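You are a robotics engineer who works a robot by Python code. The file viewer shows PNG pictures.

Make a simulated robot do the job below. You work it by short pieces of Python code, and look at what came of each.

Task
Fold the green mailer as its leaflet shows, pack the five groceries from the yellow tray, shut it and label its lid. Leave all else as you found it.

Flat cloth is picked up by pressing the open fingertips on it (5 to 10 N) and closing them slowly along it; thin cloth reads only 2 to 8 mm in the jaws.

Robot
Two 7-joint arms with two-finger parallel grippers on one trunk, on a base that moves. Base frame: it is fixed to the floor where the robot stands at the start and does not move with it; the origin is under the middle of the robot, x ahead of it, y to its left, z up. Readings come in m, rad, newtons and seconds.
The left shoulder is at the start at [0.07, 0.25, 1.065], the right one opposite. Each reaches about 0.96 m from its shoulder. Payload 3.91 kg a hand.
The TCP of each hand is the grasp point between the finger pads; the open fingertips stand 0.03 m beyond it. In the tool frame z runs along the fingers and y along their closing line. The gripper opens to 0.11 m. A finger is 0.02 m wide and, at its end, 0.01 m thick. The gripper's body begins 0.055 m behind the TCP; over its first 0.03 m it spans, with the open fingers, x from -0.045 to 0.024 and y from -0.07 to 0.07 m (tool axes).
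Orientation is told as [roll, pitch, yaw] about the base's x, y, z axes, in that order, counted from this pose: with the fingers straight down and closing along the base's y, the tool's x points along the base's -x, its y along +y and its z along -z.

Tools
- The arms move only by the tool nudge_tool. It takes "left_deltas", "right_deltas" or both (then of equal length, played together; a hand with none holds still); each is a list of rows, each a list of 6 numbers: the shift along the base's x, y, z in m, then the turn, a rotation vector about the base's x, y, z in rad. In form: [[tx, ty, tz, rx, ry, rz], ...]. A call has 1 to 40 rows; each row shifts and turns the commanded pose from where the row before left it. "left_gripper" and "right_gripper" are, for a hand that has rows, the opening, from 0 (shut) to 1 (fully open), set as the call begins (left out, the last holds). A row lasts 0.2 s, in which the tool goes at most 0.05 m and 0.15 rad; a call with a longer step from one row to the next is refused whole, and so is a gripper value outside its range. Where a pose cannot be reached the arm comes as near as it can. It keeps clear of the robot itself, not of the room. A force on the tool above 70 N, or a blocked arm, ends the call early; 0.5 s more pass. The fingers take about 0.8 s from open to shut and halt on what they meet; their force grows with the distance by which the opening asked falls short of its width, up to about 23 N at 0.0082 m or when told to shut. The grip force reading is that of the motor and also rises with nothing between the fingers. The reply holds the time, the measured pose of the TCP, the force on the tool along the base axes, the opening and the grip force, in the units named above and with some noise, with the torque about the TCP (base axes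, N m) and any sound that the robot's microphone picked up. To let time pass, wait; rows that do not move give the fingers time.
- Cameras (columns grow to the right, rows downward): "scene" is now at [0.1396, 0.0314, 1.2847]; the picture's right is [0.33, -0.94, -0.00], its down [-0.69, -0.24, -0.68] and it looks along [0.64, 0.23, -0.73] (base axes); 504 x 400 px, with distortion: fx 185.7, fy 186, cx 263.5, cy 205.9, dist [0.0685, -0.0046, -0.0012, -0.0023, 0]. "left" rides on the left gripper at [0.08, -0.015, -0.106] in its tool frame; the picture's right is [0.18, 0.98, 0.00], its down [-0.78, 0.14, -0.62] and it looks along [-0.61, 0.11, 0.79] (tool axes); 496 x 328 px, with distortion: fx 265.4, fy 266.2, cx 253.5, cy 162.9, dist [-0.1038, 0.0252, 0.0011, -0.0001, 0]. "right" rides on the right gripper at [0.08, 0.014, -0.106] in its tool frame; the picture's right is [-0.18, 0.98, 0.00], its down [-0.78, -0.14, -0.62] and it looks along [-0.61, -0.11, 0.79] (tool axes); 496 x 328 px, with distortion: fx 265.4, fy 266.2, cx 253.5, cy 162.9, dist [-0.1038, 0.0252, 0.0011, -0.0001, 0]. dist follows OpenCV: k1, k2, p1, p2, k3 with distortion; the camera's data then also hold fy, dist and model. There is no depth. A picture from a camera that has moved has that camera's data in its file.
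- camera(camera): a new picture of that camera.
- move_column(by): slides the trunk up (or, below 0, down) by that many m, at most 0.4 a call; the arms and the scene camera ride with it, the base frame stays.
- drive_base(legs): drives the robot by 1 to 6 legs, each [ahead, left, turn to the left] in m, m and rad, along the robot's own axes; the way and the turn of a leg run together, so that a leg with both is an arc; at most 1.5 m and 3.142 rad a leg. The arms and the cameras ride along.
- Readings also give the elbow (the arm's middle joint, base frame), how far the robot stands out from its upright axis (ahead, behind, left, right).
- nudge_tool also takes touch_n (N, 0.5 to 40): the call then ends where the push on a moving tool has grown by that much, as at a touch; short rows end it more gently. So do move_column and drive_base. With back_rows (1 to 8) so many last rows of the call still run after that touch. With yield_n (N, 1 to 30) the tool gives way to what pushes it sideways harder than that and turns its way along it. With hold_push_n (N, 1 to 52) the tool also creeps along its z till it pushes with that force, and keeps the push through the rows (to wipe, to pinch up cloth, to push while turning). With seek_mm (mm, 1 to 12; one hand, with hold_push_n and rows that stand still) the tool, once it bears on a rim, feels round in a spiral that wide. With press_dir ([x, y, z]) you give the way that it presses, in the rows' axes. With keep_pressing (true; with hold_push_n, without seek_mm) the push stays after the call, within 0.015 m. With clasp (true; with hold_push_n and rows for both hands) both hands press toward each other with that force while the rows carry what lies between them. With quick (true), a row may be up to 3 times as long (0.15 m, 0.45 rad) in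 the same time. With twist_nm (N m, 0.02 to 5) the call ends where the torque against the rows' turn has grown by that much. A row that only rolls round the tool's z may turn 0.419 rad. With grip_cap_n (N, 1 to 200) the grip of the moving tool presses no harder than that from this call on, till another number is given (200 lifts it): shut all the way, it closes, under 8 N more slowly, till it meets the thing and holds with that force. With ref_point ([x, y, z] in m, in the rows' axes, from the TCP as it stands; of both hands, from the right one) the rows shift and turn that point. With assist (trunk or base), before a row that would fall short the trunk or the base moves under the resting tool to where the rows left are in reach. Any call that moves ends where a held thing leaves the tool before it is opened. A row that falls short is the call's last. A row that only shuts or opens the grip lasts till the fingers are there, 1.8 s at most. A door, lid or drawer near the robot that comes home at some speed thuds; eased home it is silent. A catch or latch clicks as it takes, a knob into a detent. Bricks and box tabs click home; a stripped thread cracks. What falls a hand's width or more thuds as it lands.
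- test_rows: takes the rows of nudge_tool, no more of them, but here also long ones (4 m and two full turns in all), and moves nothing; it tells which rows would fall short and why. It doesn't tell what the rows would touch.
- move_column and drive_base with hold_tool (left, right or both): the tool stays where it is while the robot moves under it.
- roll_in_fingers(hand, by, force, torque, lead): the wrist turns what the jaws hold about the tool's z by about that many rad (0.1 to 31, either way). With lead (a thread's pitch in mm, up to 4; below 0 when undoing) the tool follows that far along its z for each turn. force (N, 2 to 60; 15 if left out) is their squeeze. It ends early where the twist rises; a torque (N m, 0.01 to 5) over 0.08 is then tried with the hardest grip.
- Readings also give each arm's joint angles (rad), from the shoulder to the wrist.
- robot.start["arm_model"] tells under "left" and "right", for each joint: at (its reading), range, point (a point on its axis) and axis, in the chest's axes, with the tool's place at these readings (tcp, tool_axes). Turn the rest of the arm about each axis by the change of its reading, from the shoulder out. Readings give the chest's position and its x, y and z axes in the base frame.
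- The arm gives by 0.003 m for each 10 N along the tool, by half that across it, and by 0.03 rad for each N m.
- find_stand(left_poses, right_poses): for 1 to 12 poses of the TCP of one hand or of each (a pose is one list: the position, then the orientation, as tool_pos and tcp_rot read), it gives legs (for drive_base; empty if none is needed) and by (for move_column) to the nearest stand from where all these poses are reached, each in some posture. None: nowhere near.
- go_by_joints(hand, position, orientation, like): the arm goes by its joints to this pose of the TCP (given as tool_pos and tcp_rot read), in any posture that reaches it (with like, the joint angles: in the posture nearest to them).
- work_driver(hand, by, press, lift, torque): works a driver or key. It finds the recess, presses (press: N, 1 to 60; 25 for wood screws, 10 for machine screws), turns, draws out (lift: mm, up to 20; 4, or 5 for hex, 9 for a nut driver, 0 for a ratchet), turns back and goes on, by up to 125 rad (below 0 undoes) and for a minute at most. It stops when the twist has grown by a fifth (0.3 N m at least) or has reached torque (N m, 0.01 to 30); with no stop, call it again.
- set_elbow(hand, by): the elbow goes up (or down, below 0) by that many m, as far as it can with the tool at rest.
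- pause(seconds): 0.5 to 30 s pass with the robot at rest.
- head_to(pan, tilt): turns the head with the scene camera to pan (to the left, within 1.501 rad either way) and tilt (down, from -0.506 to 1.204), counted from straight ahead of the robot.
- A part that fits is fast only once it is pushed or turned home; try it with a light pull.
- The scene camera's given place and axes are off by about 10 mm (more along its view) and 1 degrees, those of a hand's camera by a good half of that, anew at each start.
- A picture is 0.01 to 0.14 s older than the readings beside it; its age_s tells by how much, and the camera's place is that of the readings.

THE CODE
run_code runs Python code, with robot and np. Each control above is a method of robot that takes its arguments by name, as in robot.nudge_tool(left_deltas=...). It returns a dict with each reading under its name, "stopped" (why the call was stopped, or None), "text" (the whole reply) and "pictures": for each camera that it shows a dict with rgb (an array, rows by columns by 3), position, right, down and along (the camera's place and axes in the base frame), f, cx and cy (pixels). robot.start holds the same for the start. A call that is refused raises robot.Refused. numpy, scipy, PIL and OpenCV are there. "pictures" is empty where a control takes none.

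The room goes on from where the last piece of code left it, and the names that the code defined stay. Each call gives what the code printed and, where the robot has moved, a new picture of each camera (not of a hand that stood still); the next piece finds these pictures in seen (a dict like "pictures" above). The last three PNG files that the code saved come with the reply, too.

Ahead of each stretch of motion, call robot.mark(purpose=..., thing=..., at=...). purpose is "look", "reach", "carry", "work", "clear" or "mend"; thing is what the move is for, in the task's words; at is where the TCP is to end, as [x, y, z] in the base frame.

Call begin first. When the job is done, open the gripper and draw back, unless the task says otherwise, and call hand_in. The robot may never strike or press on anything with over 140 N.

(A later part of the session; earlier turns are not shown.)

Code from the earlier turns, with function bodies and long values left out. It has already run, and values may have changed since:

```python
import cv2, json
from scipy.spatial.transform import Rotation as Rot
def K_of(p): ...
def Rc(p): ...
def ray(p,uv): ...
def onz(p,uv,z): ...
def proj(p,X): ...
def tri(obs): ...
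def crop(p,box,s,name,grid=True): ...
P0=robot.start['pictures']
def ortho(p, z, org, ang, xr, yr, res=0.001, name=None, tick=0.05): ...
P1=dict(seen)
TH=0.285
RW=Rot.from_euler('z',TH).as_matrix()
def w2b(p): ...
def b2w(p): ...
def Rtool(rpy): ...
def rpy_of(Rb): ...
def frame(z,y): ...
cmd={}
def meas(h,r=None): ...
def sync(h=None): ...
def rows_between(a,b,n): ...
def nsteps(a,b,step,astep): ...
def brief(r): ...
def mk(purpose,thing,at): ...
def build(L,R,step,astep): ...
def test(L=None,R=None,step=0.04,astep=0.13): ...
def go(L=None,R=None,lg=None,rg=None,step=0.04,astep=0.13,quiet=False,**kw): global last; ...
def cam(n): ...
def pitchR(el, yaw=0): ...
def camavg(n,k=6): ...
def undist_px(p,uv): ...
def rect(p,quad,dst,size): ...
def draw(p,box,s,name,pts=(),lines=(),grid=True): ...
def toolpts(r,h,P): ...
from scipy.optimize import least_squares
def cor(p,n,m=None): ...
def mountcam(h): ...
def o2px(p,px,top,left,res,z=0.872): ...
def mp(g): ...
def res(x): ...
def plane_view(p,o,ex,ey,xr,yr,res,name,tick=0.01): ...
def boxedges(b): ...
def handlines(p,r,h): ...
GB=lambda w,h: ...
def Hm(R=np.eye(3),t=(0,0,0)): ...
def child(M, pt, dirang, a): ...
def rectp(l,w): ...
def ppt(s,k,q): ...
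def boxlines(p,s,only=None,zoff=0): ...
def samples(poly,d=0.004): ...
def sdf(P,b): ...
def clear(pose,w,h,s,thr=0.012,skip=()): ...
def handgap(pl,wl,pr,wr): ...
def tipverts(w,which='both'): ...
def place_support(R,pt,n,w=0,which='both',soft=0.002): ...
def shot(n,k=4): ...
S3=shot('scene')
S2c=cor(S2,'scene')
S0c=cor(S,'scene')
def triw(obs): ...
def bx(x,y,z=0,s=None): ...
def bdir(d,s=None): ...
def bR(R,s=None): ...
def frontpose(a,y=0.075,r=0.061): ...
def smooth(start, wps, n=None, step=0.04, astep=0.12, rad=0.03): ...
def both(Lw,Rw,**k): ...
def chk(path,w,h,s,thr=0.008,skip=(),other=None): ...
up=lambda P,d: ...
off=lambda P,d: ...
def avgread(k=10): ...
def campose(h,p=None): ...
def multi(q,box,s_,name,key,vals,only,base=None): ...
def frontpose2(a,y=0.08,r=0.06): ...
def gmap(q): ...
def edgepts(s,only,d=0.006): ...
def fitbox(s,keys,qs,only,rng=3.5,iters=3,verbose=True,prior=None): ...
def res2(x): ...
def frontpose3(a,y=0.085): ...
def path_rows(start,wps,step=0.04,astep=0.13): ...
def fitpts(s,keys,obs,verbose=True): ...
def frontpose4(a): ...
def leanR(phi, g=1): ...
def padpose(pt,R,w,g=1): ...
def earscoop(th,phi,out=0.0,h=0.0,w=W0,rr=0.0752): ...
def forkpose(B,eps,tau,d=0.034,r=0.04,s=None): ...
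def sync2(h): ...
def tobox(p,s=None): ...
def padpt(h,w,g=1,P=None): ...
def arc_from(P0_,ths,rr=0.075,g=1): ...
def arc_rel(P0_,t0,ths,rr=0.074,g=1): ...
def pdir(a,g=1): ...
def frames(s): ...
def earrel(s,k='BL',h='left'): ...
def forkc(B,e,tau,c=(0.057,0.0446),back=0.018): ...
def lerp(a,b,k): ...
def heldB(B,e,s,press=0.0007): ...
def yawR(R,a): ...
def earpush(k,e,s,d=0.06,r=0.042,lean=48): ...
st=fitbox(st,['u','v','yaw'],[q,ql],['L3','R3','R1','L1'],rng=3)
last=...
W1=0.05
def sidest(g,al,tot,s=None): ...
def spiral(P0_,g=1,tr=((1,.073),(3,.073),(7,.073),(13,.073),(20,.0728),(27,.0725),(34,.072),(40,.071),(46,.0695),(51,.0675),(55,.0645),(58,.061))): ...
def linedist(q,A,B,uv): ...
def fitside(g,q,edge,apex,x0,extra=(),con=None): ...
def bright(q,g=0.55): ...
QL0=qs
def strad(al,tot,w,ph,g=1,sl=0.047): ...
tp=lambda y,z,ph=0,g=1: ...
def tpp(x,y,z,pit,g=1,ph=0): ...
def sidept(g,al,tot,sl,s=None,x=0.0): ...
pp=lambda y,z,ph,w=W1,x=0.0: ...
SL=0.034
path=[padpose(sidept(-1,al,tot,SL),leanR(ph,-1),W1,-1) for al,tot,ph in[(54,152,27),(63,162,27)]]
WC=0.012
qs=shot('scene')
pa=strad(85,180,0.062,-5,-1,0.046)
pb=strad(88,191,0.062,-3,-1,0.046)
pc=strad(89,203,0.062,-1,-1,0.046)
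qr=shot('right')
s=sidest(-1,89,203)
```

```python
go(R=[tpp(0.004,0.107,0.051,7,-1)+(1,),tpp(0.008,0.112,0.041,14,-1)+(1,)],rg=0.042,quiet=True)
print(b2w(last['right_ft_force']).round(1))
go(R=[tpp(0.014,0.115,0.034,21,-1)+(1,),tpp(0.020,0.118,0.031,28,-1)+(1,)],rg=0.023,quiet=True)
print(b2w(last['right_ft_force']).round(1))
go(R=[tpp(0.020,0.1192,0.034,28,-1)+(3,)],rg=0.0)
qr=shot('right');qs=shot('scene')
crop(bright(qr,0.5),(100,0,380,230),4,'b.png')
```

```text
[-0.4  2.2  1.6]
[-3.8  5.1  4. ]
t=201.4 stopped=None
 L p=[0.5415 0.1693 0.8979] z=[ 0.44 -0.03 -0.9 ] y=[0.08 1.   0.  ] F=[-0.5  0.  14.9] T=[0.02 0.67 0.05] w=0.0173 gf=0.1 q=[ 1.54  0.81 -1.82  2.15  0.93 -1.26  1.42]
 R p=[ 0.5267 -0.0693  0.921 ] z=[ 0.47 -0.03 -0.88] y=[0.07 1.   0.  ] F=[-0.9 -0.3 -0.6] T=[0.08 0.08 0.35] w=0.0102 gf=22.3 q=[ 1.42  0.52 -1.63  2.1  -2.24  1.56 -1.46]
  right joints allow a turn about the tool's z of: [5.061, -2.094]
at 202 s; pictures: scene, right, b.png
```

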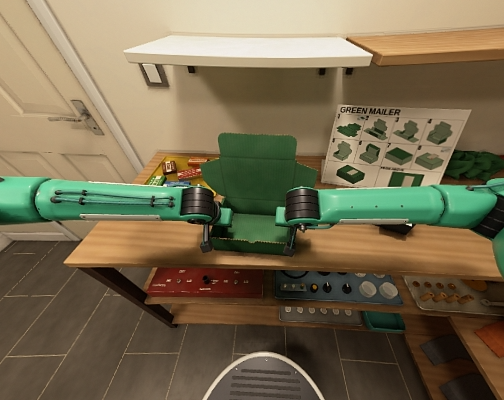

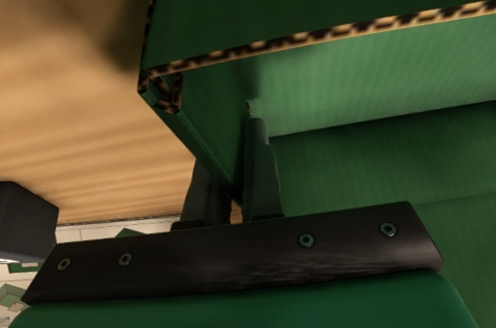

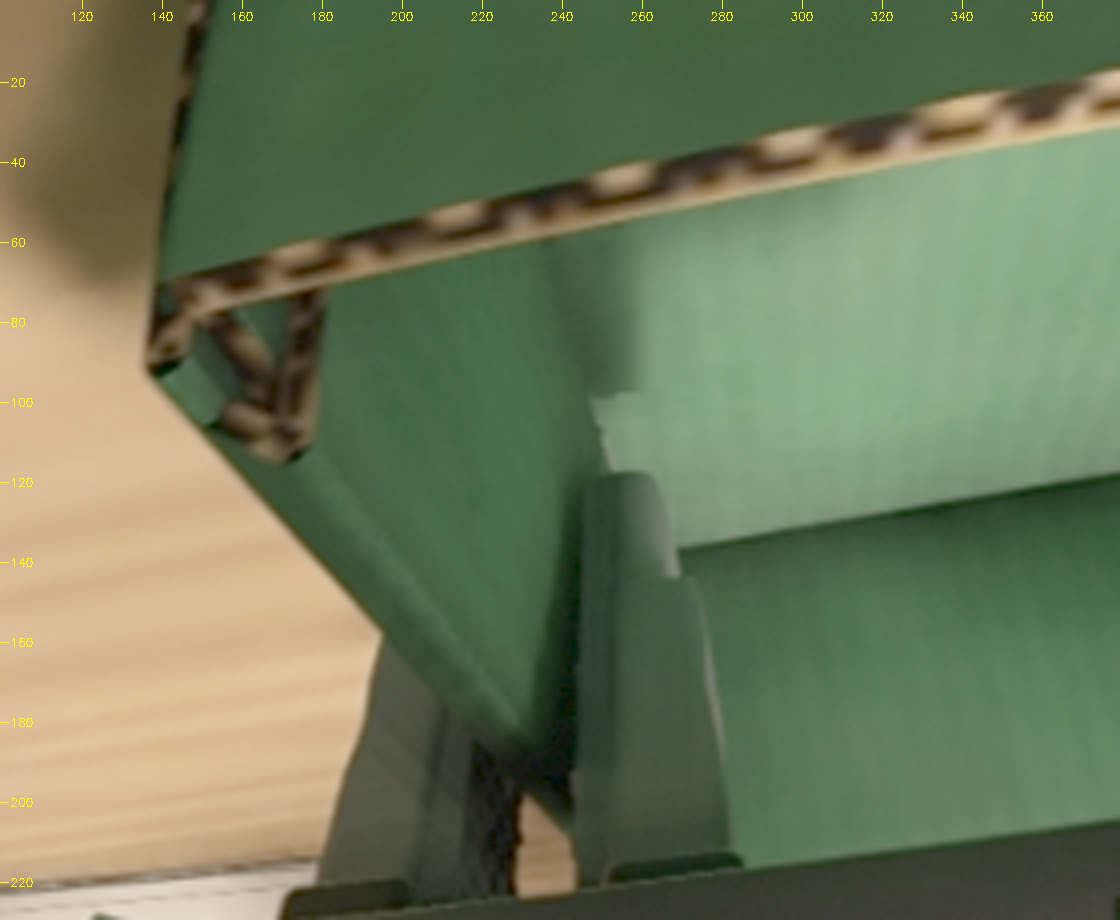

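```python
mk('work','green mailer: right inner wall, top down',tpp(0.02,0.1192,0.013,28,-1)[0])
go(R=[cmd['right']+(9,)],rg=0.0,grip_cap_n=11,hold_push_n=36,press_dir=[0,0,-1])
Pm=meas('right');print(tobox(Pm[0]+Pm[1]@np.array([0,0,0.03])),tobox(Pm[0]+Pm[1]@np.array([0.024,0,-0.055])))
qr=shot('right');qs=shot('scene')
crop(bright(qr,0.5),(80,0,360,230),4,'b.png')
```

```text
t=204.4 stopped=None
 L p=[0.5403 0.1688 0.8972] z=[ 0.44 -0.03 -0.9 ] y=[0.07 1.   0.  ] F=[ 2.6 -2.2 13.7] T=[0.06 0.75 0.08] w=0.0173 gf=0.0 q=[ 1.54  0.8  -1.82  2.14  0.93 -1.26  1.42]
 R p=[ 0.5277 -0.0702  0.9003] z=[ 0.47 -0.03 -0.88] y=[0.08 1.   0.01] F=[-2.8 -3.9 31.1] T=[-0.03  0.52  0.12] w=0.0099 gf=11.5 q=[ 1.39  0.52 -1.66  2.08 -2.28  1.54 -1.46]
  left_mean force: [1.87, -0.87, 14.06]
  right_mean force: [-0.23, -3.5, 19.22]
  right joints allow a turn about the tool's z of: [5.061, -2.094]
[ 0.0207 -0.1188  0.0136] [-0.0403 -0.1196  0.0775]
at 205 s; pictures: scene, right, b.png
```

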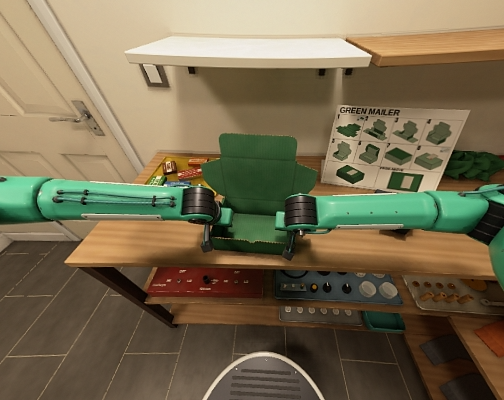

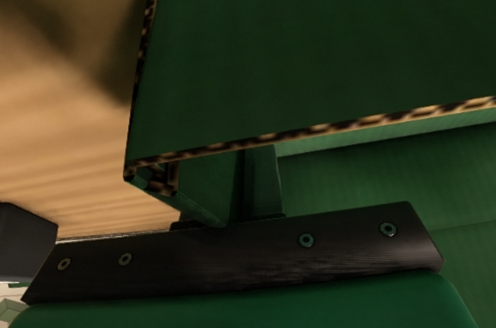

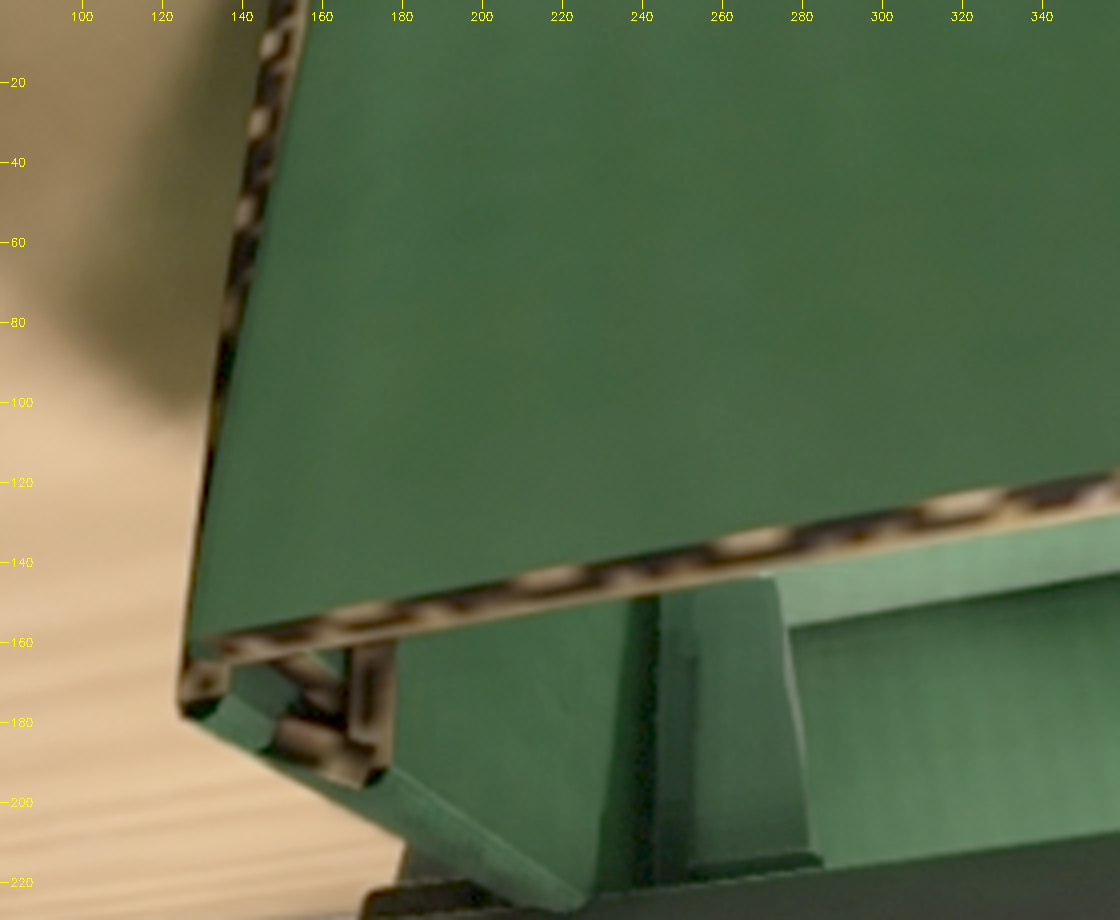

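```python
Rn=Rot.from_rotvec(bdir((-1,0,0))*np.radians(1.5)).as_matrix()@cmd['right'][1]
print((Rn[:,2]-cmd['right'][1][:,2]).round(3))
P=(cmd['right'][0]+bdir((0,-0.002,0)),Rn)
go(R=[P+(2,),P+(5,)],rg=0.0,grip_cap_n=17,hold_push_n=44,press_dir=[0,0,-1])
Pm=meas('right');print(tobox(Pm[0]+Pm[1]@np.array([0,0,0.03])),tobox(Pm[0]+Pm[1]@np.array([0.024,0,-0.055])))
qr=shot('right');qs=shot('scene')
crop(bright(qr,0.5),(80,0,360,230),4,'b.png')
```

```text
[-0.002 -0.023  0.   ]
t=206.8 stopped=None
 L p=[0.5403 0.1689 0.8972] z=[ 0.44 -0.03 -0.9 ] y=[0.07 1.   0.  ] F=[ 3.7 -2.  13.2] T=[0.09 0.72 0.1 ] w=0.0173 gf=0.0 q=[ 1.54  0.8  -1.82  2.14  0.93 -1.26  1.42]
 R p=[ 0.5274 -0.0701  0.898 ] z=[ 0.45 -0.04 -0.89] y=[ 0.07  1.   -0.01] F=[-1.5 -5.2 43. ] T=[0.54 1.08 0.48] w=0.0092 gf=13.3 q=[ 1.39  0.52 -1.66  2.07 -2.27  1.54 -1.48]
  left_mean force: [2.96, -1.65, 13.19]
  right_mean force: [0.73, -3.53, 41.4]
  right joints allow a turn about the tool's z of: [5.061, -2.094]
  heard: click, click
[ 0.0199 -0.119   0.0111] [-0.0402 -0.1193  0.0758]
at 207 s; pictures: scene, b.png
```

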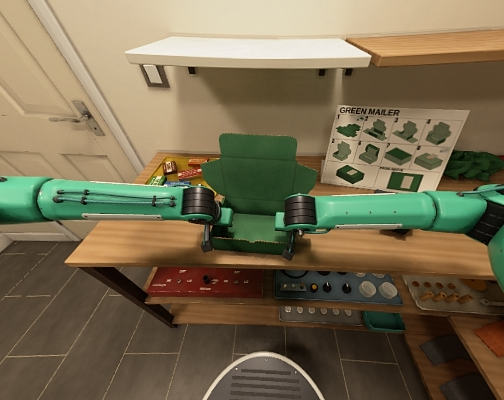

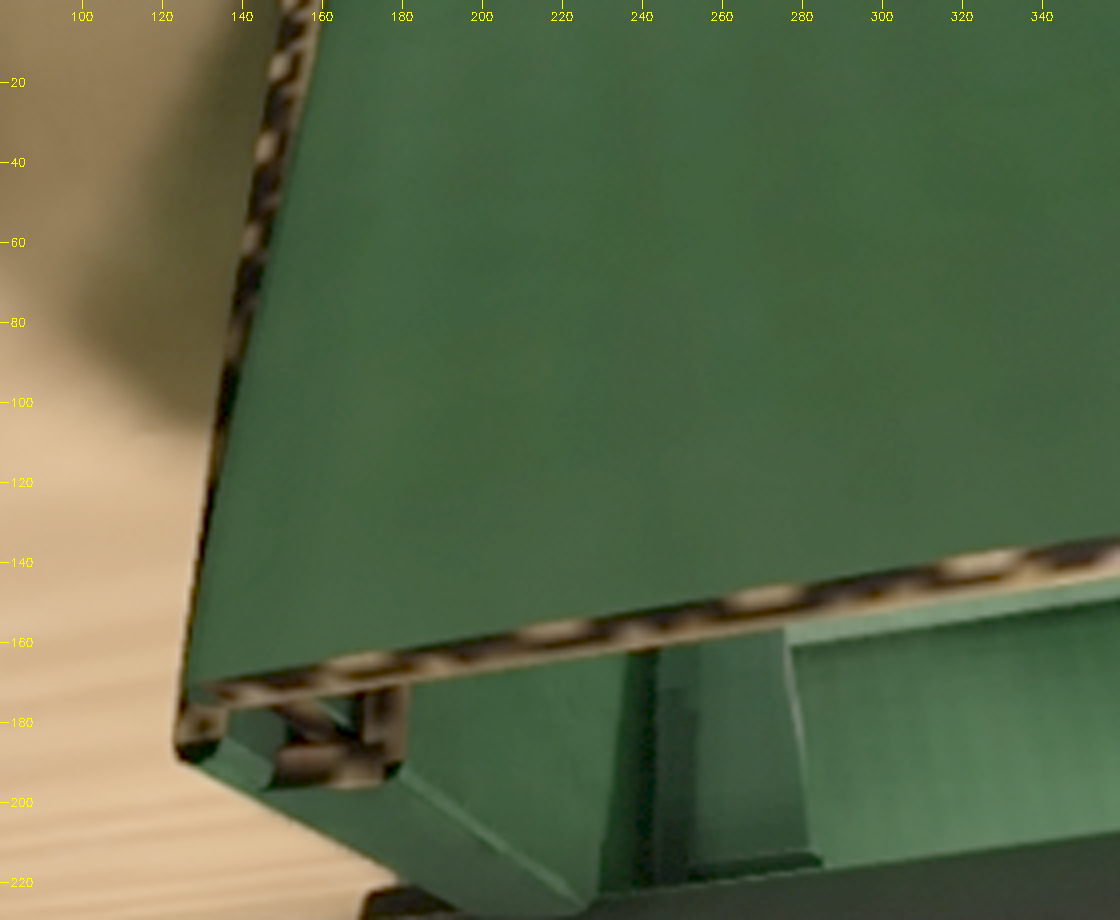

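```python
st.update(R1=90,R2=90,R3=90,FR=90,BR=90)
for n,q in(('S3',S3),('S2c',S2c),('S0c',S0c),('QL0',QL0),('qs',qs)):
    print(n,b2w(q['position']).round(3),proj(q,w2b((0.85,0.4,0.87))).round(0))
print(P0.keys(),P1.keys())
for n,Pp in(('P0',P0),('P1',P1)):
    for h in('left','right'):
        if h in Pp: print(n,h,b2w(Pp[h]['position']).round(3),proj(Pp[h],w2b((0.85,0.4,0.87))).round(0))
u,v=proj(S3,w2b((0.85,0.4,0.87)))[0].astype(int);crop(S3,(u-50,v-35,u+50,v+35),11,'a.png')
u,v=proj(S0c,w2b((0.85,0.4,0.87)))[0].astype(int);crop(S0c,(u-50,v-35,u+50,v+35),11,'b.png')
ortho(S3,0.89,(0,0),TH,(0.66,1.04),(0.18,0.60),0.0005,'c.png')
```

```text
S3 [0.156 0.007 1.38 ] [[184. 171.]]
S2c [ 0.162 -0.025  1.3  ] [[101. 209.]]
S0c [ 0.152 -0.006  1.277] [[173. 142.]]
QL0 [0.157 0.007 1.38 ] [[184. 171.]]
qs [0.152 0.007 1.383] [[184. 172.]]
dict_keys(['scene', 'right', 'left']) dict_keys(['scene', 'right', 'left'])
P0 left [0.504 0.262 1.122] [[366. 231.]]
P0 right [ 0.303 -0.157  1.149] [[791. 177.]]
P1 left [0.412 0.392 1.122] [[215. 268.]]
P1 right [ 0.336 -0.065  1.147] [[531. 245.]]
at 207 s; pictures: a.png, b.png, c.png
```

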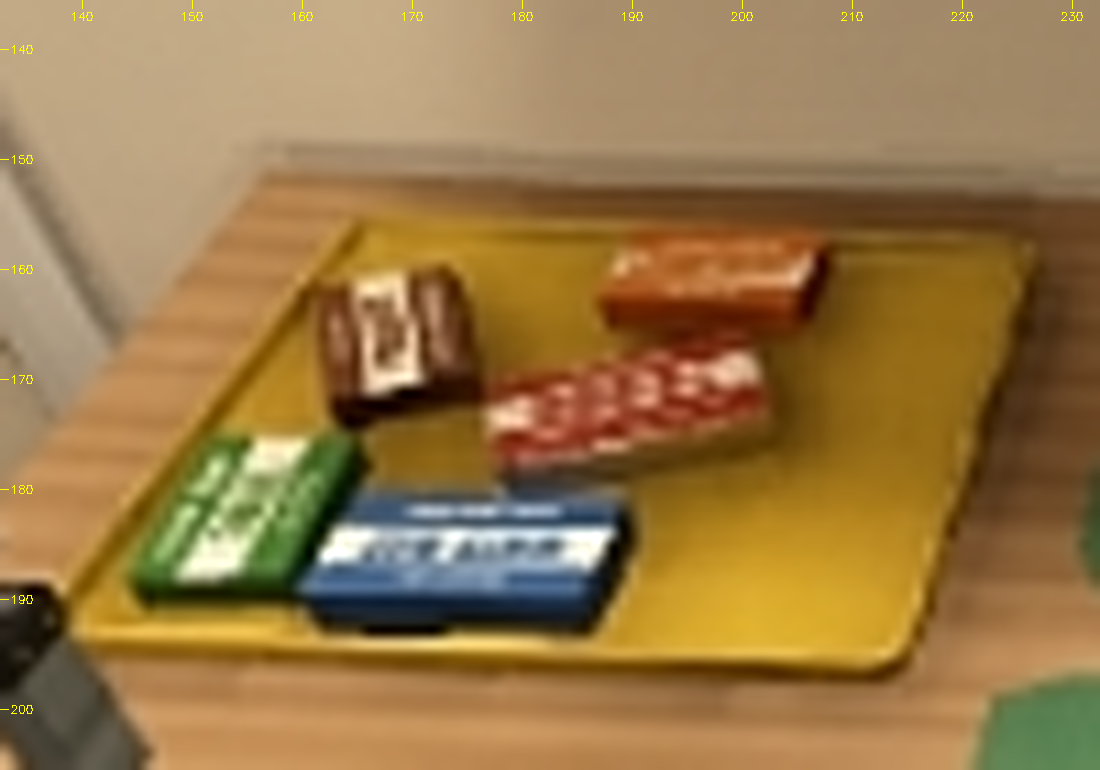

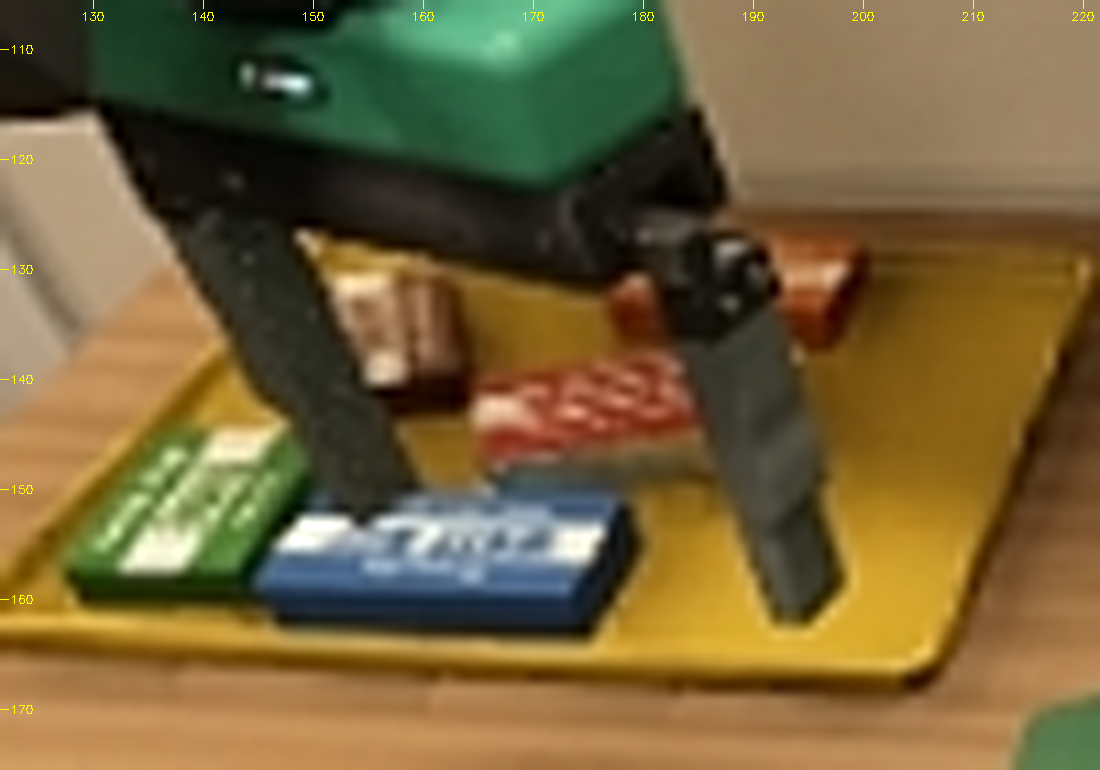

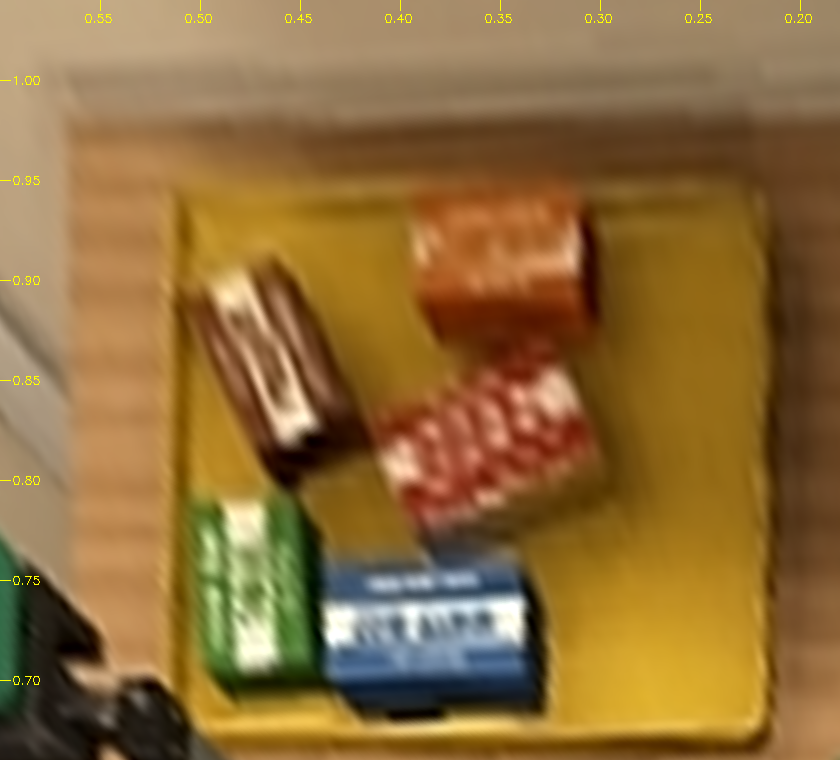

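```python
a=cor(P0['left'],'left');b=cor(P1['left'],'left')
crop(a,(200,130,496,328),4,'a.png');crop(b,(100,170,330,328),4,'b.png')
def can(h,p,R):
    r=robot.find_stand(**{h+'_poses':[[float(x) for x in list(w2b(p))+list(rpy_of(RW@R))]]});return r['text']
for n,p,R in[('blue',(0.74,0.39,0.895),yawR(pitchR(90),90)),('green',(0.76,0.485,0.895),pitchR(90)),('red',(0.835,0.365,0.895),yawR(pitchR(90),-68)),('brown',(0.875,0.47,0.895),pitchR(90,25)),('brown25',(0.865,0.465,0.892),pitchR(65,25)),('orange',(0.93,0.355,0.895),pitchR(90)),('orange25',(0.92,0.355,0.895),pitchR(65))]:
    print(n,can('left',p,R))
```

```text
blue legs: [[0.075, 0.0, 0.0]]
by: 0.0
green legs: [[0.075, 0.0, 0.0], [0.0, 0.0, -0.262]]
by: 0.0
red legs: [[0.075, 0.0, 0.0], [0.0, 0.0, -0.524]]
by: 0.0
brown legs: [[0.075, 0.225, 0.0], [0.0, 0.0, -0.524]]
by: 0.0
brown25 legs: [[0.075, 0.075, 0.0], [0.0, 0.0, -0.262]]
by: 0.0
orange legs: [[0.075, 0.15, 0.0], [0.0, 0.0, -1.047]]
by: 0.0
orange25 legs: [[0.075, 0.0, 0.0], [0.0, 0.0, -0.524]]
by: 0.0
at 207 s; pictures: scene, a.png, b.png
```

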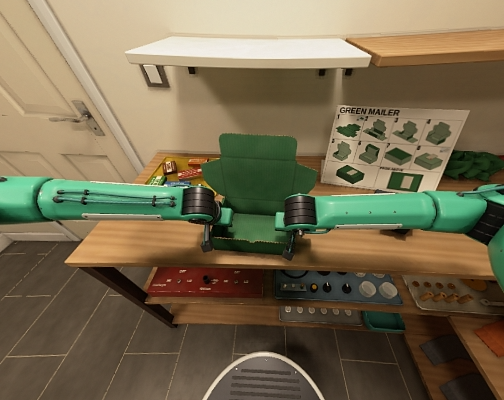

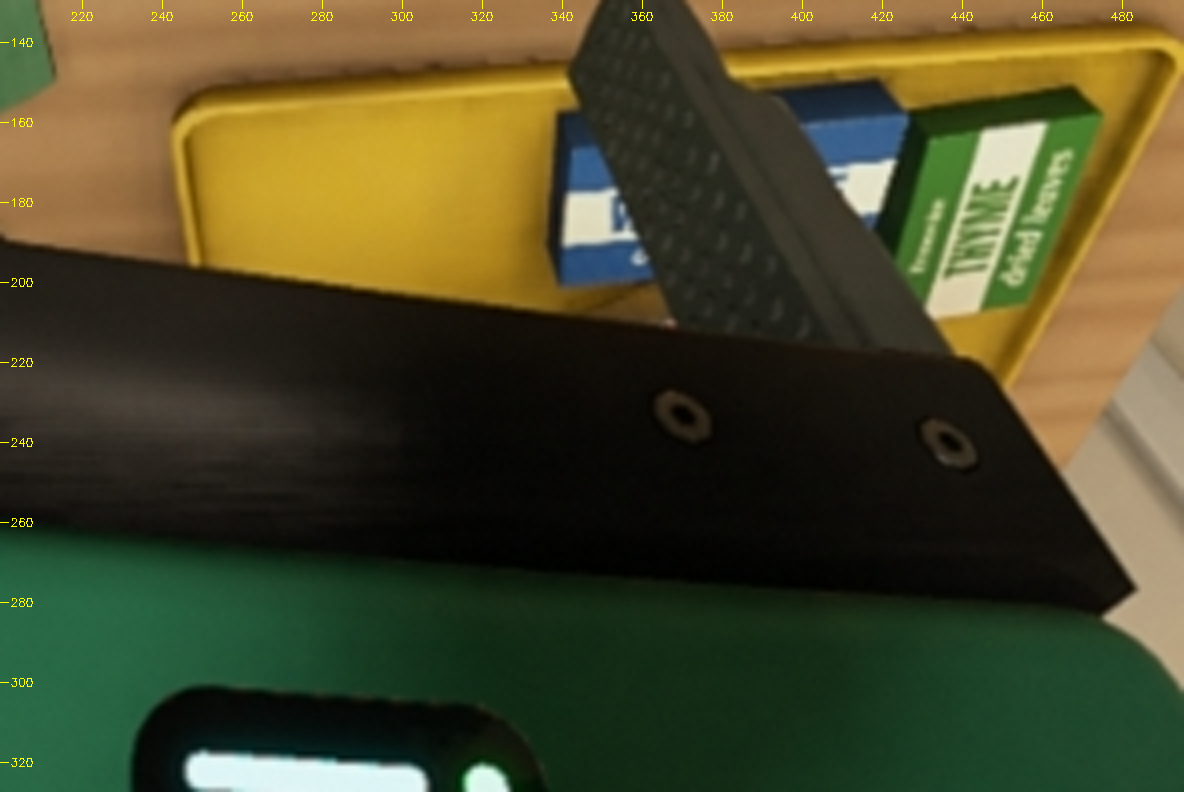

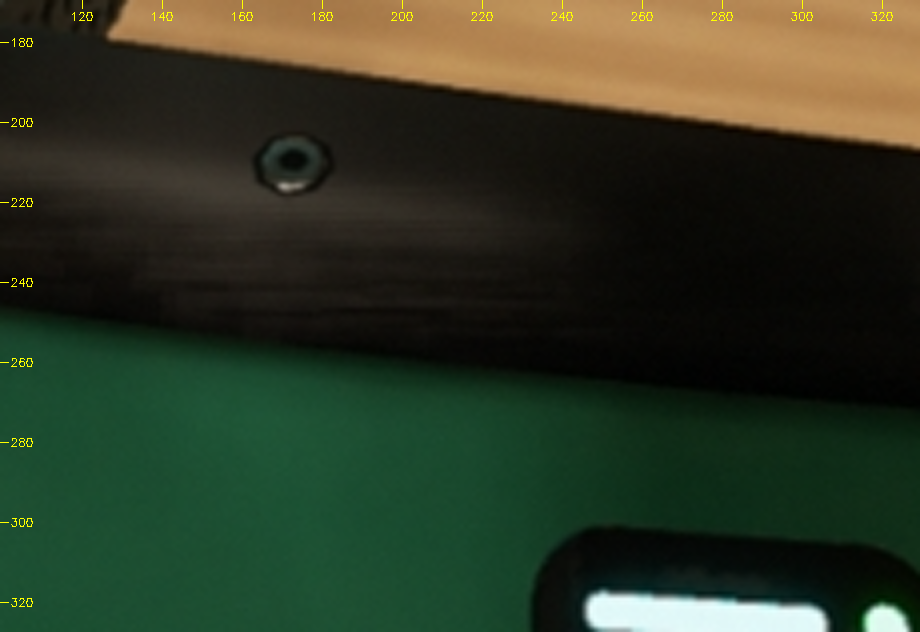

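```python
AM=robot.start['arm_model'];print(json.dumps(AM['left'])[:2500]);print(AM.keys())
print(last['chest position'],last['robot x, y, heading'])
crop(qs,(120,250,440,400),3.5,'a.png')
print(b2w(onz(qs,[(265,353),(200,398),(330,398)],0.30).T).T.round(3))
```

```text
{"at": [1.38876, 1.20986, -0.94981, 1.95372, 1.68302, -2.0101, 0.7484], "range": [[-1.15192, 2.96706], [-0.40143, 2.56563], [-2.56563, 2.56563], [0.03491, 2.51327], [-2.86234, 2.86234], [-2.00713, 2.00713], [-3.00197, 3.00197]], "point": [[0.0663, 0.1732, 0.0008], [0.0663, 0.2488, 0.0009], [0.108, 0.361, -0.0065], [0.2224, 0.6173, -0.0151], [0.3134, 0.5595, 0.0378], [0.4796, 0.4044, 0.1456], [0.4799, 0.4044, 0.0906]], "axis": [[0.0, -1.0, -0.0012], [0.1775, -0.0011, 0.9841], [-0.3476, -0.9356, 0.0616], [0.3913, -0.2044, -0.8973], [-0.6605, 0.6165, -0.4285], [-0.6806, -0.7326, -0.005], [-0.0059, -0.0013, 1.0]], "slides": [false, false, false, false, false, false, false], "tcp": [0.4807, 0.4046, -0.0444], "tool_axes": [[-1.0, 0.0001, -0.0059], [0.0001, 1.0, 0.0013], [0.0059, 0.0013, -1.0]]}
dict_keys(['left', 'right'])
[0.0001, 0.0002, 1.1655] [-0.0019, -0.0013, 0.287]
[[ 0.274  0.162  0.372]
 [-0.014  0.251  0.204]
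 [ 0.226 -0.198  0.3  ]]
at 207 s; pictures: a.png
```

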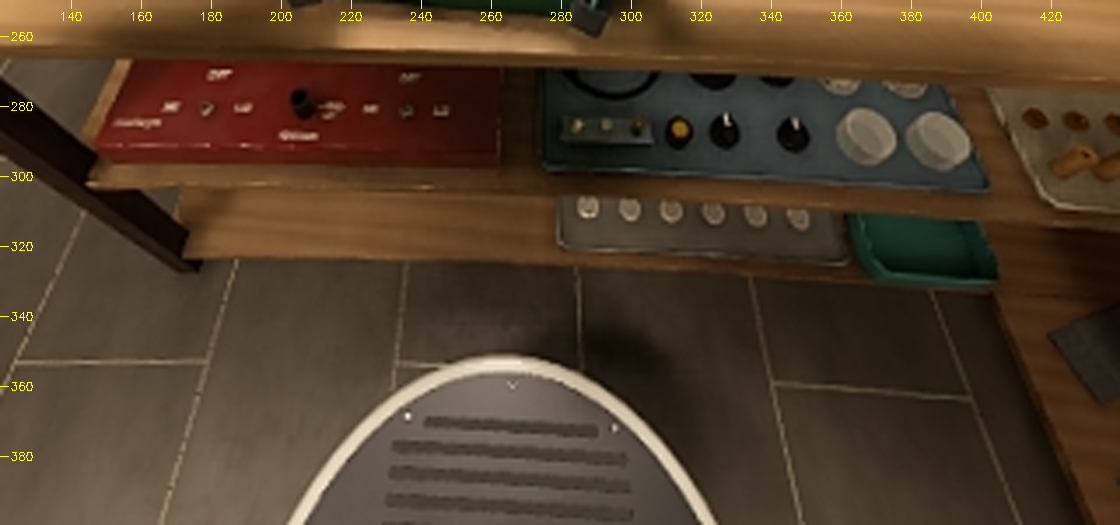

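```python
def FK(h,q):
    m=AM[h];R=np.eye(3);t=np.zeros(3);pts=[];ax=[]
    for i in range(7):
        a=R@np.array(m['axis'][i]);a/=np.linalg.norm(a);p=R@np.array(m['point'][i])+t;pts.append(p);ax.append(a)
        D=Rot.from_rotvec(a*(q[i]-m['at'][i])).as_matrix();R=D@R;t=D@(t-p)+p
    return R@np.array(m['tcp'])+t,R@np.array(m['tool_axes']).T,np.array(pts),np.array(ax)
def chestW(r=None):
    r=r or last;return b2w(r['chest position']),RW.T@np.array(r['chest axes']).T
def standW(u,v,a,z=1.165): return np.array([u,v,z]),Rot.from_euler('z',a).as_matrix()
for h in('left','right'):
    c=chestW();p,R,pts,_=FK(h,last[h+'_joint angles']);print((c[0]+c[1]@p).round(4),meas(h)[0].round(4),np.abs(c[1]@R-meas(h)[1]).max().round(3))
def IK(h,P,c,q0,wq=0.01):
    p=c[1].T@(np.array(P[0])-c[0]);R=c[1].T@P[1];rg=np.array(AM[h]['range']);q0=np.clip(q0,rg[:,0]+1e-3,rg[:,1]-1e-3)
    def f(q):
        a,B,_,_=FK(h,q);return np.r_[(a-p)*10,Rot.from_matrix(B@R.T).as_rotvec()*2,(q-q0)*wq]
    so=least_squares(f,q0,bounds=(rg[:,0],rg[:,1]));q=so.x
    return q,np.abs(so.fun[:6]).max(),np.minimum(q-rg[:,0],rg[:,1]-q).min(),c[0]+FK(h,q)[2]@c[1].T
qL=np.array([1.64,0.99,-1.72,1.93,1.61,-1.41,0.87])
items=[('blue+',(0.74,0.39,0.895),yawR(pitchR(90),90)),('blue-',(0.74,0.39,0.895),yawR(pitchR(90),-90)),('green',(0.76,0.485,0.895),pitchR(90)),('red-',(0.835,0.365,0.895),yawR(pitchR(90),-68)),('brown',(0.875,0.47,0.895),pitchR(90,25)),('orange',(0.93,0.355,0.895),pitchR(90)),('box0',(0.535,0.0,0.895),pitchR(90,-5)),('box+90',(0.535,0.05,0.895),pitchR(90,85)),('box-90',(0.535,0.05,0.895),pitchR(90,-95))]
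for S_ in[(0,0,0),(0.08,0,0),(0.08,0.12,-0.2),(0.08,0.15,-0.4),(0.08,0.2,-0.5)]:
    print('stand',S_)
    for n,p,R in items:
        q,e,m,pts=IK('left',(p,R),standW(*S_),qL);print('  %-7s err %.3f margin %.2f'%(n,e,m),q.round(2),'elbow',pts[3].round(2))
```

```text
[0.5377 0.1683 0.9001] [0.5403 0.1689 0.8972] 0.004
[ 0.5245 -0.0709  0.8994] [ 0.5274 -0.0701  0.898 ] 0.005
stand (0, 0, 0)
  blue+   err 0.000 margin 0.62 [ 1.53  0.68 -1.75  1.01  1.65 -1.39  1.89] elbow [0.39 0.49 1.15]
  blue-   err 0.000 margin 0.60 [ 1.51  0.69 -1.71  1.01  1.63 -1.4  -1.25] elbow [0.39 0.49 1.15]
  green   err 0.000 margin 0.59 [ 1.49  0.66 -1.7   0.7   1.66 -1.42  0.04] elbow [0.39 0.48 1.14]
  red-    err 0.055 margin 0.07 [ 1.47  0.2  -1.66  0.11  1.67 -1.43 -1.28] elbow [0.46 0.31 1.12]
  brown   err 0.369 margin 0.07 [ 1.45  0.32 -1.47  0.1   1.48 -1.3   0.23] elbow [0.45 0.35 1.12]
  orange  err 0.557 margin 0.07 [ 1.45  0.17 -1.39  0.1   1.39 -1.22 -0.07] elbow [0.46 0.3  1.12]
  box0    err 0.000 margin 0.61 [ 1.54  0.32 -1.74  1.71  1.52 -1.39  1.31] elbow [0.45 0.36 1.15]
  box+90  err 0.000 margin 0.17 [ 1.51  0.44 -1.71  1.78  1.49 -1.42  2.83] elbow [0.44 0.4  1.14]
  box-90  err 0.000 margin 0.64 [ 1.56  0.44 -1.77  1.78  1.52 -1.37 -0.3 ] elbow [0.44 0.4  1.16]
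stand (0.08, 0, 0)
  blue+   err 0.000 margin 0.64 [ 1.56  0.89 -1.77  1.4   1.6  -1.37  2.07] elbow [0.41 0.55 1.16]
  blue-   err 0.000 margin 0.63 [ 1.54  0.89 -1.75  1.4   1.59 -1.37 -1.07] elbow [0.41 0.55 1.16]
  green   err 0.000 margin 0.63 [ 1.53  0.92 -1.74  1.18  1.63 -1.38  0.25] elbow [0.4  0.56 1.15]
  red-    err 0.000 margin 0.60 [ 1.51  0.62 -1.7   0.95  1.63 -1.41 -0.86] elbow [0.48 0.46 1.14]
  brown   err 0.000 margin 0.30 [ 1.47  0.46 -1.67  0.34  1.68 -1.44  0.32] elbow [0.51 0.41 1.13]
  orange  err 0.125 margin 0.07 [ 1.47  0.18 -1.63  0.1   1.64 -1.4  -0.08] elbow [0.54 0.3  1.12]
  box0    err 0.000 margin 0.57 [ 1.52  0.34 -1.74  1.94  1.46 -1.41  1.52] elbow [0.53 0.37 1.15]
  box+90  err 0.000 margin 0.00 [ 2.05  0.22 -2.34  2.02  1.81 -0.81  3.  ] elbow [0.5  0.32 1.34]
  box-90  err 0.000 margin 0.49 [ 1.57  0.47 -1.8   2.02  1.47 -1.37 -0.1 ] elbow [0.51 0.41 1.16]
stand (0.08, 0.12, -0.2)
  blue+   err 0.000 margin 0.63 [ 1.56  1.05 -1.77  1.65  1.55 -1.36  2.37] elbow [0.47 0.64 1.16]
  blue-   err 0.000 margin 0.65 [ 1.57  1.04 -1.78  1.65  1.56 -1.36 -0.77] elbow [0.47 0.64 1.16]
  green   err 0.000 margin 0.65 [ 1.56  1.15 -1.78  1.52  1.58 -1.36  0.57] elbow [0.44 0.66 1.16]
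  red-    err 0.000 margin 0.62 [ 1.53  0.82 -1.74  1.26  1.61 -1.38 -0.55] elbow [0.53 0.57 1.15]
  brown   err 0.000 margin 0.62 [ 1.52  0.84 -1.73  1.    1.65 -1.39  0.78] elbow [0.53 0.58 1.15]
  orange  err 0.000 margin 0.59 [ 1.5   0.53 -1.7   0.67  1.66 -1.42  0.35] elbow [0.58 0.46 1.14]
  box0    err 0.000 margin 0.59 [ 1.52  0.27 -1.74  1.85  1.48 -1.41  1.7 ] elbow [0.59 0.36 1.15]
  box+90  err 0.000 margin 0.00 [ 2.22 -0.06 -2.53  1.96  2.18 -0.55  3.  ] elbow [0.51 0.25 1.39]
  box-90  err 0.000 margin 0.55 [ 1.56  0.39 -1.78  1.96  1.48 -1.37  0.12] elbow [0.59 0.41 1.16]
stand (0.08, 0.15, -0.4)
  blue+   err 0.000 margin 0.54 [ 1.57  1.32 -1.78  1.8   1.52 -1.36  2.46] elbow [0.5  0.66 1.16]
  blue-   err 0.000 margin 0.65 [ 1.58  1.32 -1.8   1.8   1.53 -1.36 -0.68] elbow [0.5  0.66 1.16]
  green   err 0.000 margin 0.65 [ 1.58  1.43 -1.79  1.68  1.55 -1.36  0.65] elbow [0.46 0.69 1.16]
  red-    err 0.000 margin 0.64 [ 1.56  1.1  -1.77  1.45  1.59 -1.37 -0.44] elbow [0.56 0.6  1.16]
  brown   err 0.000 margin 0.64 [ 1.55  1.16 -1.77  1.23  1.64 -1.37  0.9 ] elbow [0.54 0.61 1.16]
  orange  err 0.000 margin 0.62 [ 1.52  0.87 -1.73  0.99  1.65 -1.39  0.51] elbow [0.6  0.52 1.15]
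  box0    err 0.000 margin 0.57 [ 1.52  0.44 -1.74  1.94  1.46 -1.41  1.82] elbow [0.64 0.35 1.15]
  box+90  err 0.154 margin 0.00 [ 2.2   0.13 -2.57  2.    2.19 -0.62  3.  ] elbow [0.56 0.26 1.39]
  box-90  err 0.000 margin 0.46 [ 1.57  0.56 -1.8   2.06  1.46 -1.37  0.25] elbow [0.64 0.4  1.16]
stand (0.08, 0.2, -0.5)
  blue+   err 0.000 margin 0.43 [ 1.56  1.38 -1.78  1.87  1.51 -1.36  2.57] elbow [0.53 0.68 1.16]
  blue-   err 0.000 margin 0.64 [ 1.58  1.38 -1.8   1.87  1.51 -1.36 -0.57] elbow [0.53 0.68 1.16]
  green   err 0.000 margin 0.64 [ 1.57  1.52 -1.79  1.77  1.53 -1.36  0.75] elbow [0.48 0.72 1.16]
  red-    err 0.000 margin 0.65 [ 1.56  1.18 -1.78  1.53  1.58 -1.36 -0.34] elbow [0.58 0.62 1.16]
  brown   err 0.000 margin 0.65 [ 1.56  1.26 -1.78  1.34  1.62 -1.36  1.01] elbow [0.56 0.65 1.16]
  orange  err 0.000 margin 0.63 [ 1.53  0.97 -1.74  1.1   1.65 -1.38  0.62] elbow [0.62 0.55 1.15]
  box0    err 0.000 margin 0.60 [ 1.52  0.44 -1.74  1.89  1.47 -1.41  1.87] elbow [0.66 0.34 1.15]
  box+90  err 0.191 margin 0.00 [ 2.18  0.15 -2.57  1.95  2.25 -0.64  3.  ] elbow [0.57 0.27 1.38]
  box-90  err 0.000 margin 0.49 [ 1.56  0.56 -1.79  2.02  1.47 -1.37  0.31] elbow [0.66 0.39 1.16]
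at 207 s; pictures: none, as the robot has not moved
```

```python
for uv,zs in[((173,327),(0,)),((265,325),(0.1,0.15,0.2,0.25)),((265,304),(0.45,0.5,0.55,0.6)),((400,331),(0.15,0.2,0.25))]:
    print(uv,[(z,b2w(onz(qs,uv,z)[0])[:2].round(3).tolist()) for z in zs])
sync2('left');sync2('right')
cmd['left']=up(cmd['left'],-0.007);cmd['right']=up(cmd['right'],-0.019)
Lw=[tpp(0.02,0.1205,0.04,26),tpp(0.01,0.122,0.10,10),(np.array([0.545,0.28,1.0]),pitchR(90,-30)),(np.array([0.565,0.41,0.985]),pitchR(90,-78.5))]
Rw=[tpp(0.02,0.119,0.04,26,-1),tpp(0.01,0.121,0.10,14,-1),(np.array([0.48,-0.19,1.04]),pitchR(85,0)),(np.array([0.45,-0.28,1.05]),pitchR(85,5))]
pl,pr=both(Lw,Rw,step=0.04,astep=0.13)
chk(pl,0.032,'left',st,thr=0.006);chk(pr,0.032,'right',st,thr=0.006)
test(L=pl,R=pr)
```

```text
(173, 327) [(0, [0.425, 0.581])]
(265, 325) [(0.1, [0.427, 0.011]), (0.15, [0.416, 0.011]), (0.2, [0.405, 0.011]), (0.25, [0.395, 0.01])]
(265, 304) [(0.45, [0.431, 0.013]), (0.5, [0.416, 0.012]), (0.55, [0.401, 0.012]), (0.6, [0.386, 0.012])]
(400, 331) [(0.15, [0.432, -0.721]), (0.2, [0.421, -0.691]), (0.25, [0.409, -0.662])]
right 0 [ 0.527 -0.07   0.904] ['R1/body 5.6', 'R2/body 5.6', 'R3/body 5.5'] None
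14 rows: every row is in reach
at 207 s; pictures: scene
```

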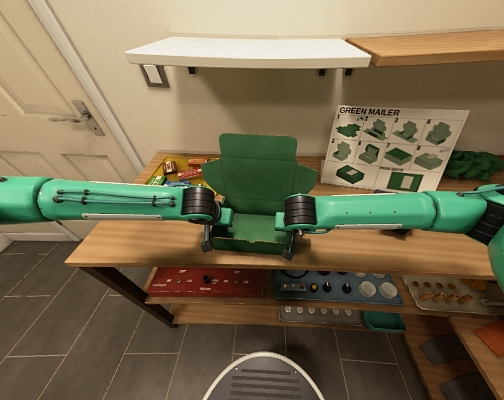

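```python
mk('clear','green mailer: side walls',pl[-1][0])
go(L=pl,R=pr,lg=0.032,rg=0.032,grip_cap_n=200)
qs=shot('scene',6);QBOX=qs
draw(bright(qs),(190,120,330,270),7,'a.png',lines=boxlines(qs,st))
```

```text
t=210.7 stopped=None
 L p=[0.5659 0.4117 0.9869] z=[ 0.01 -0.02 -1.  ] y=[0.98 0.2  0.  ] F=[-0.3  0.2  0.8] T=[-0.02 -0.03  0.04] w=0.0320 gf=0.0 q=[ 1.7   1.17 -1.71  1.78  1.63 -1.52 -0.76]
 R p=[ 0.4509 -0.2826  1.0485] z=[ 0.11 -0.01 -0.99] y=[-0.08  1.   -0.02] F=[-0.3 -0.4  0.4] T=[ 0.02 -0.01  0.01] w=0.0324 gf=0.0 q=[ 1.56  1.12 -1.33  2.26 -1.53  1.72 -2.1 ]
  left joints allow a turn about the tool's z of: [2.094, -3.665]
  right joints allow a turn about the tool's z of: [5.061, -0.873]
at 211 s; pictures: scene, right, left, a.png
```

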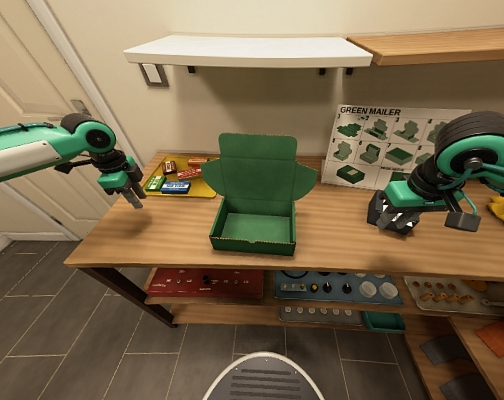

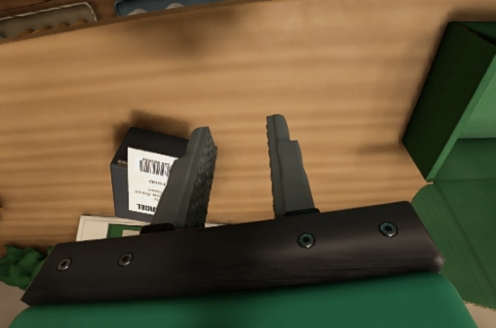

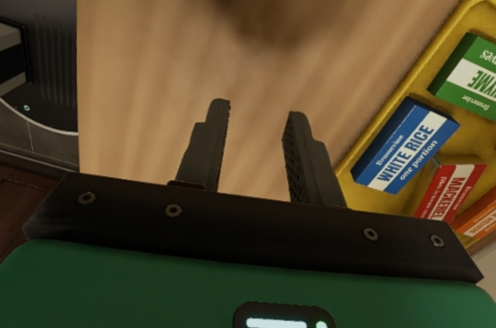

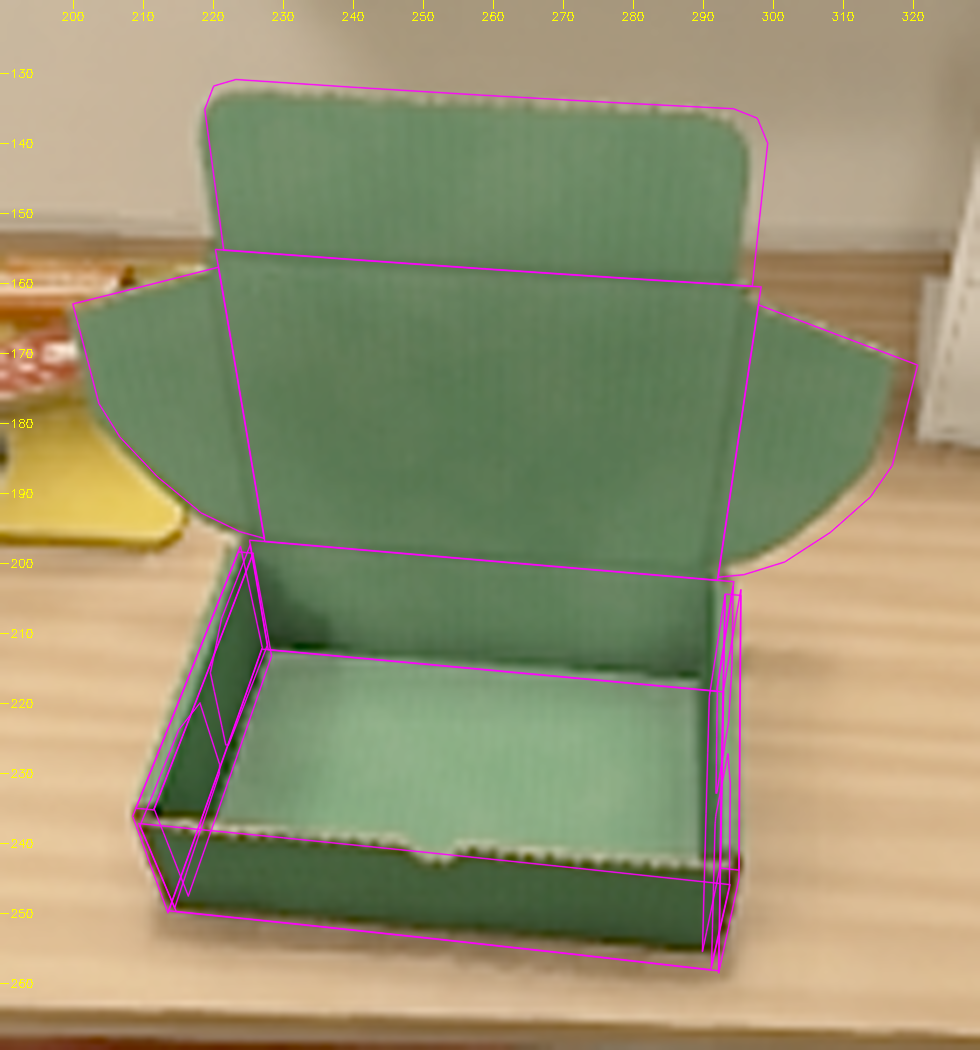

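```python
QT1=shot('left',6);QLB1=shot('right',6)
s=fitpts(st,['u','v','yaw'],[(qs,'F',(0,.1203,0),(292.3,255.3)),(qs,'F',(0,-.1203,0),(214,249.6)),(qs,'F',(.075,.1203,0),(294,243.2)),(qs,'F',(.075,-.1203,0),(209.7,237)),(qs,'base',(.079,-.115,.001),(289.6,216.4)),(qs,'base',(.079,.115,.001),(227.5,212))])
st.update({k:s[k] for k in('u','v','yaw')})
mk('reach','groceries on the yellow tray',(0.715,0.40,0.985))
r=robot.drive_base(legs=[[0.069,0.117,-0.2]]);last=r;brief(r);print(r['robot x, y, heading'],b2w(list(r['robot x, y, heading'][:2])+[0]))
sync2('left');sync2('right')
QT2=shot('left',6);qs=shot('scene',6)
crop(QT2,(0,0,496,328),2.2,'b.png')
```

```text
{'u': 0.5354, 'v': 0.0504, 'yaw': -0.0478} [-1.   0.2  1.   0.1  0.1 -0.  -0.   0.1 -0.4 -0.2  0.4  0.2]
t=212.7 stopped=None
 L p=[0.7162 0.4028 0.9873] z=[ 0.   -0.02 -1.  ] y=[ 1.  0. -0.] F=[0.3 0.4 0.2] T=[-0.03  0.04 -0.04] w=0.0320 gf=0.2 q=[ 1.7   1.17 -1.71  1.78  1.63 -1.53 -0.76]
 R p=[ 0.4679 -0.2545  1.0477] z=[ 0.1  -0.03 -0.99] y=[ 0.11  0.99 -0.02] F=[0.2 0.7 0. ] T=[0.02 0.   0.05] w=0.0324 gf=0.2 q=[ 1.56  1.12 -1.33  2.26 -1.53  1.72 -2.1 ]
[0.0489, 0.1261, 0.084] [0.0824 0.1073 0.    ]
at 213 s; pictures: scene, right, left, b.png
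```

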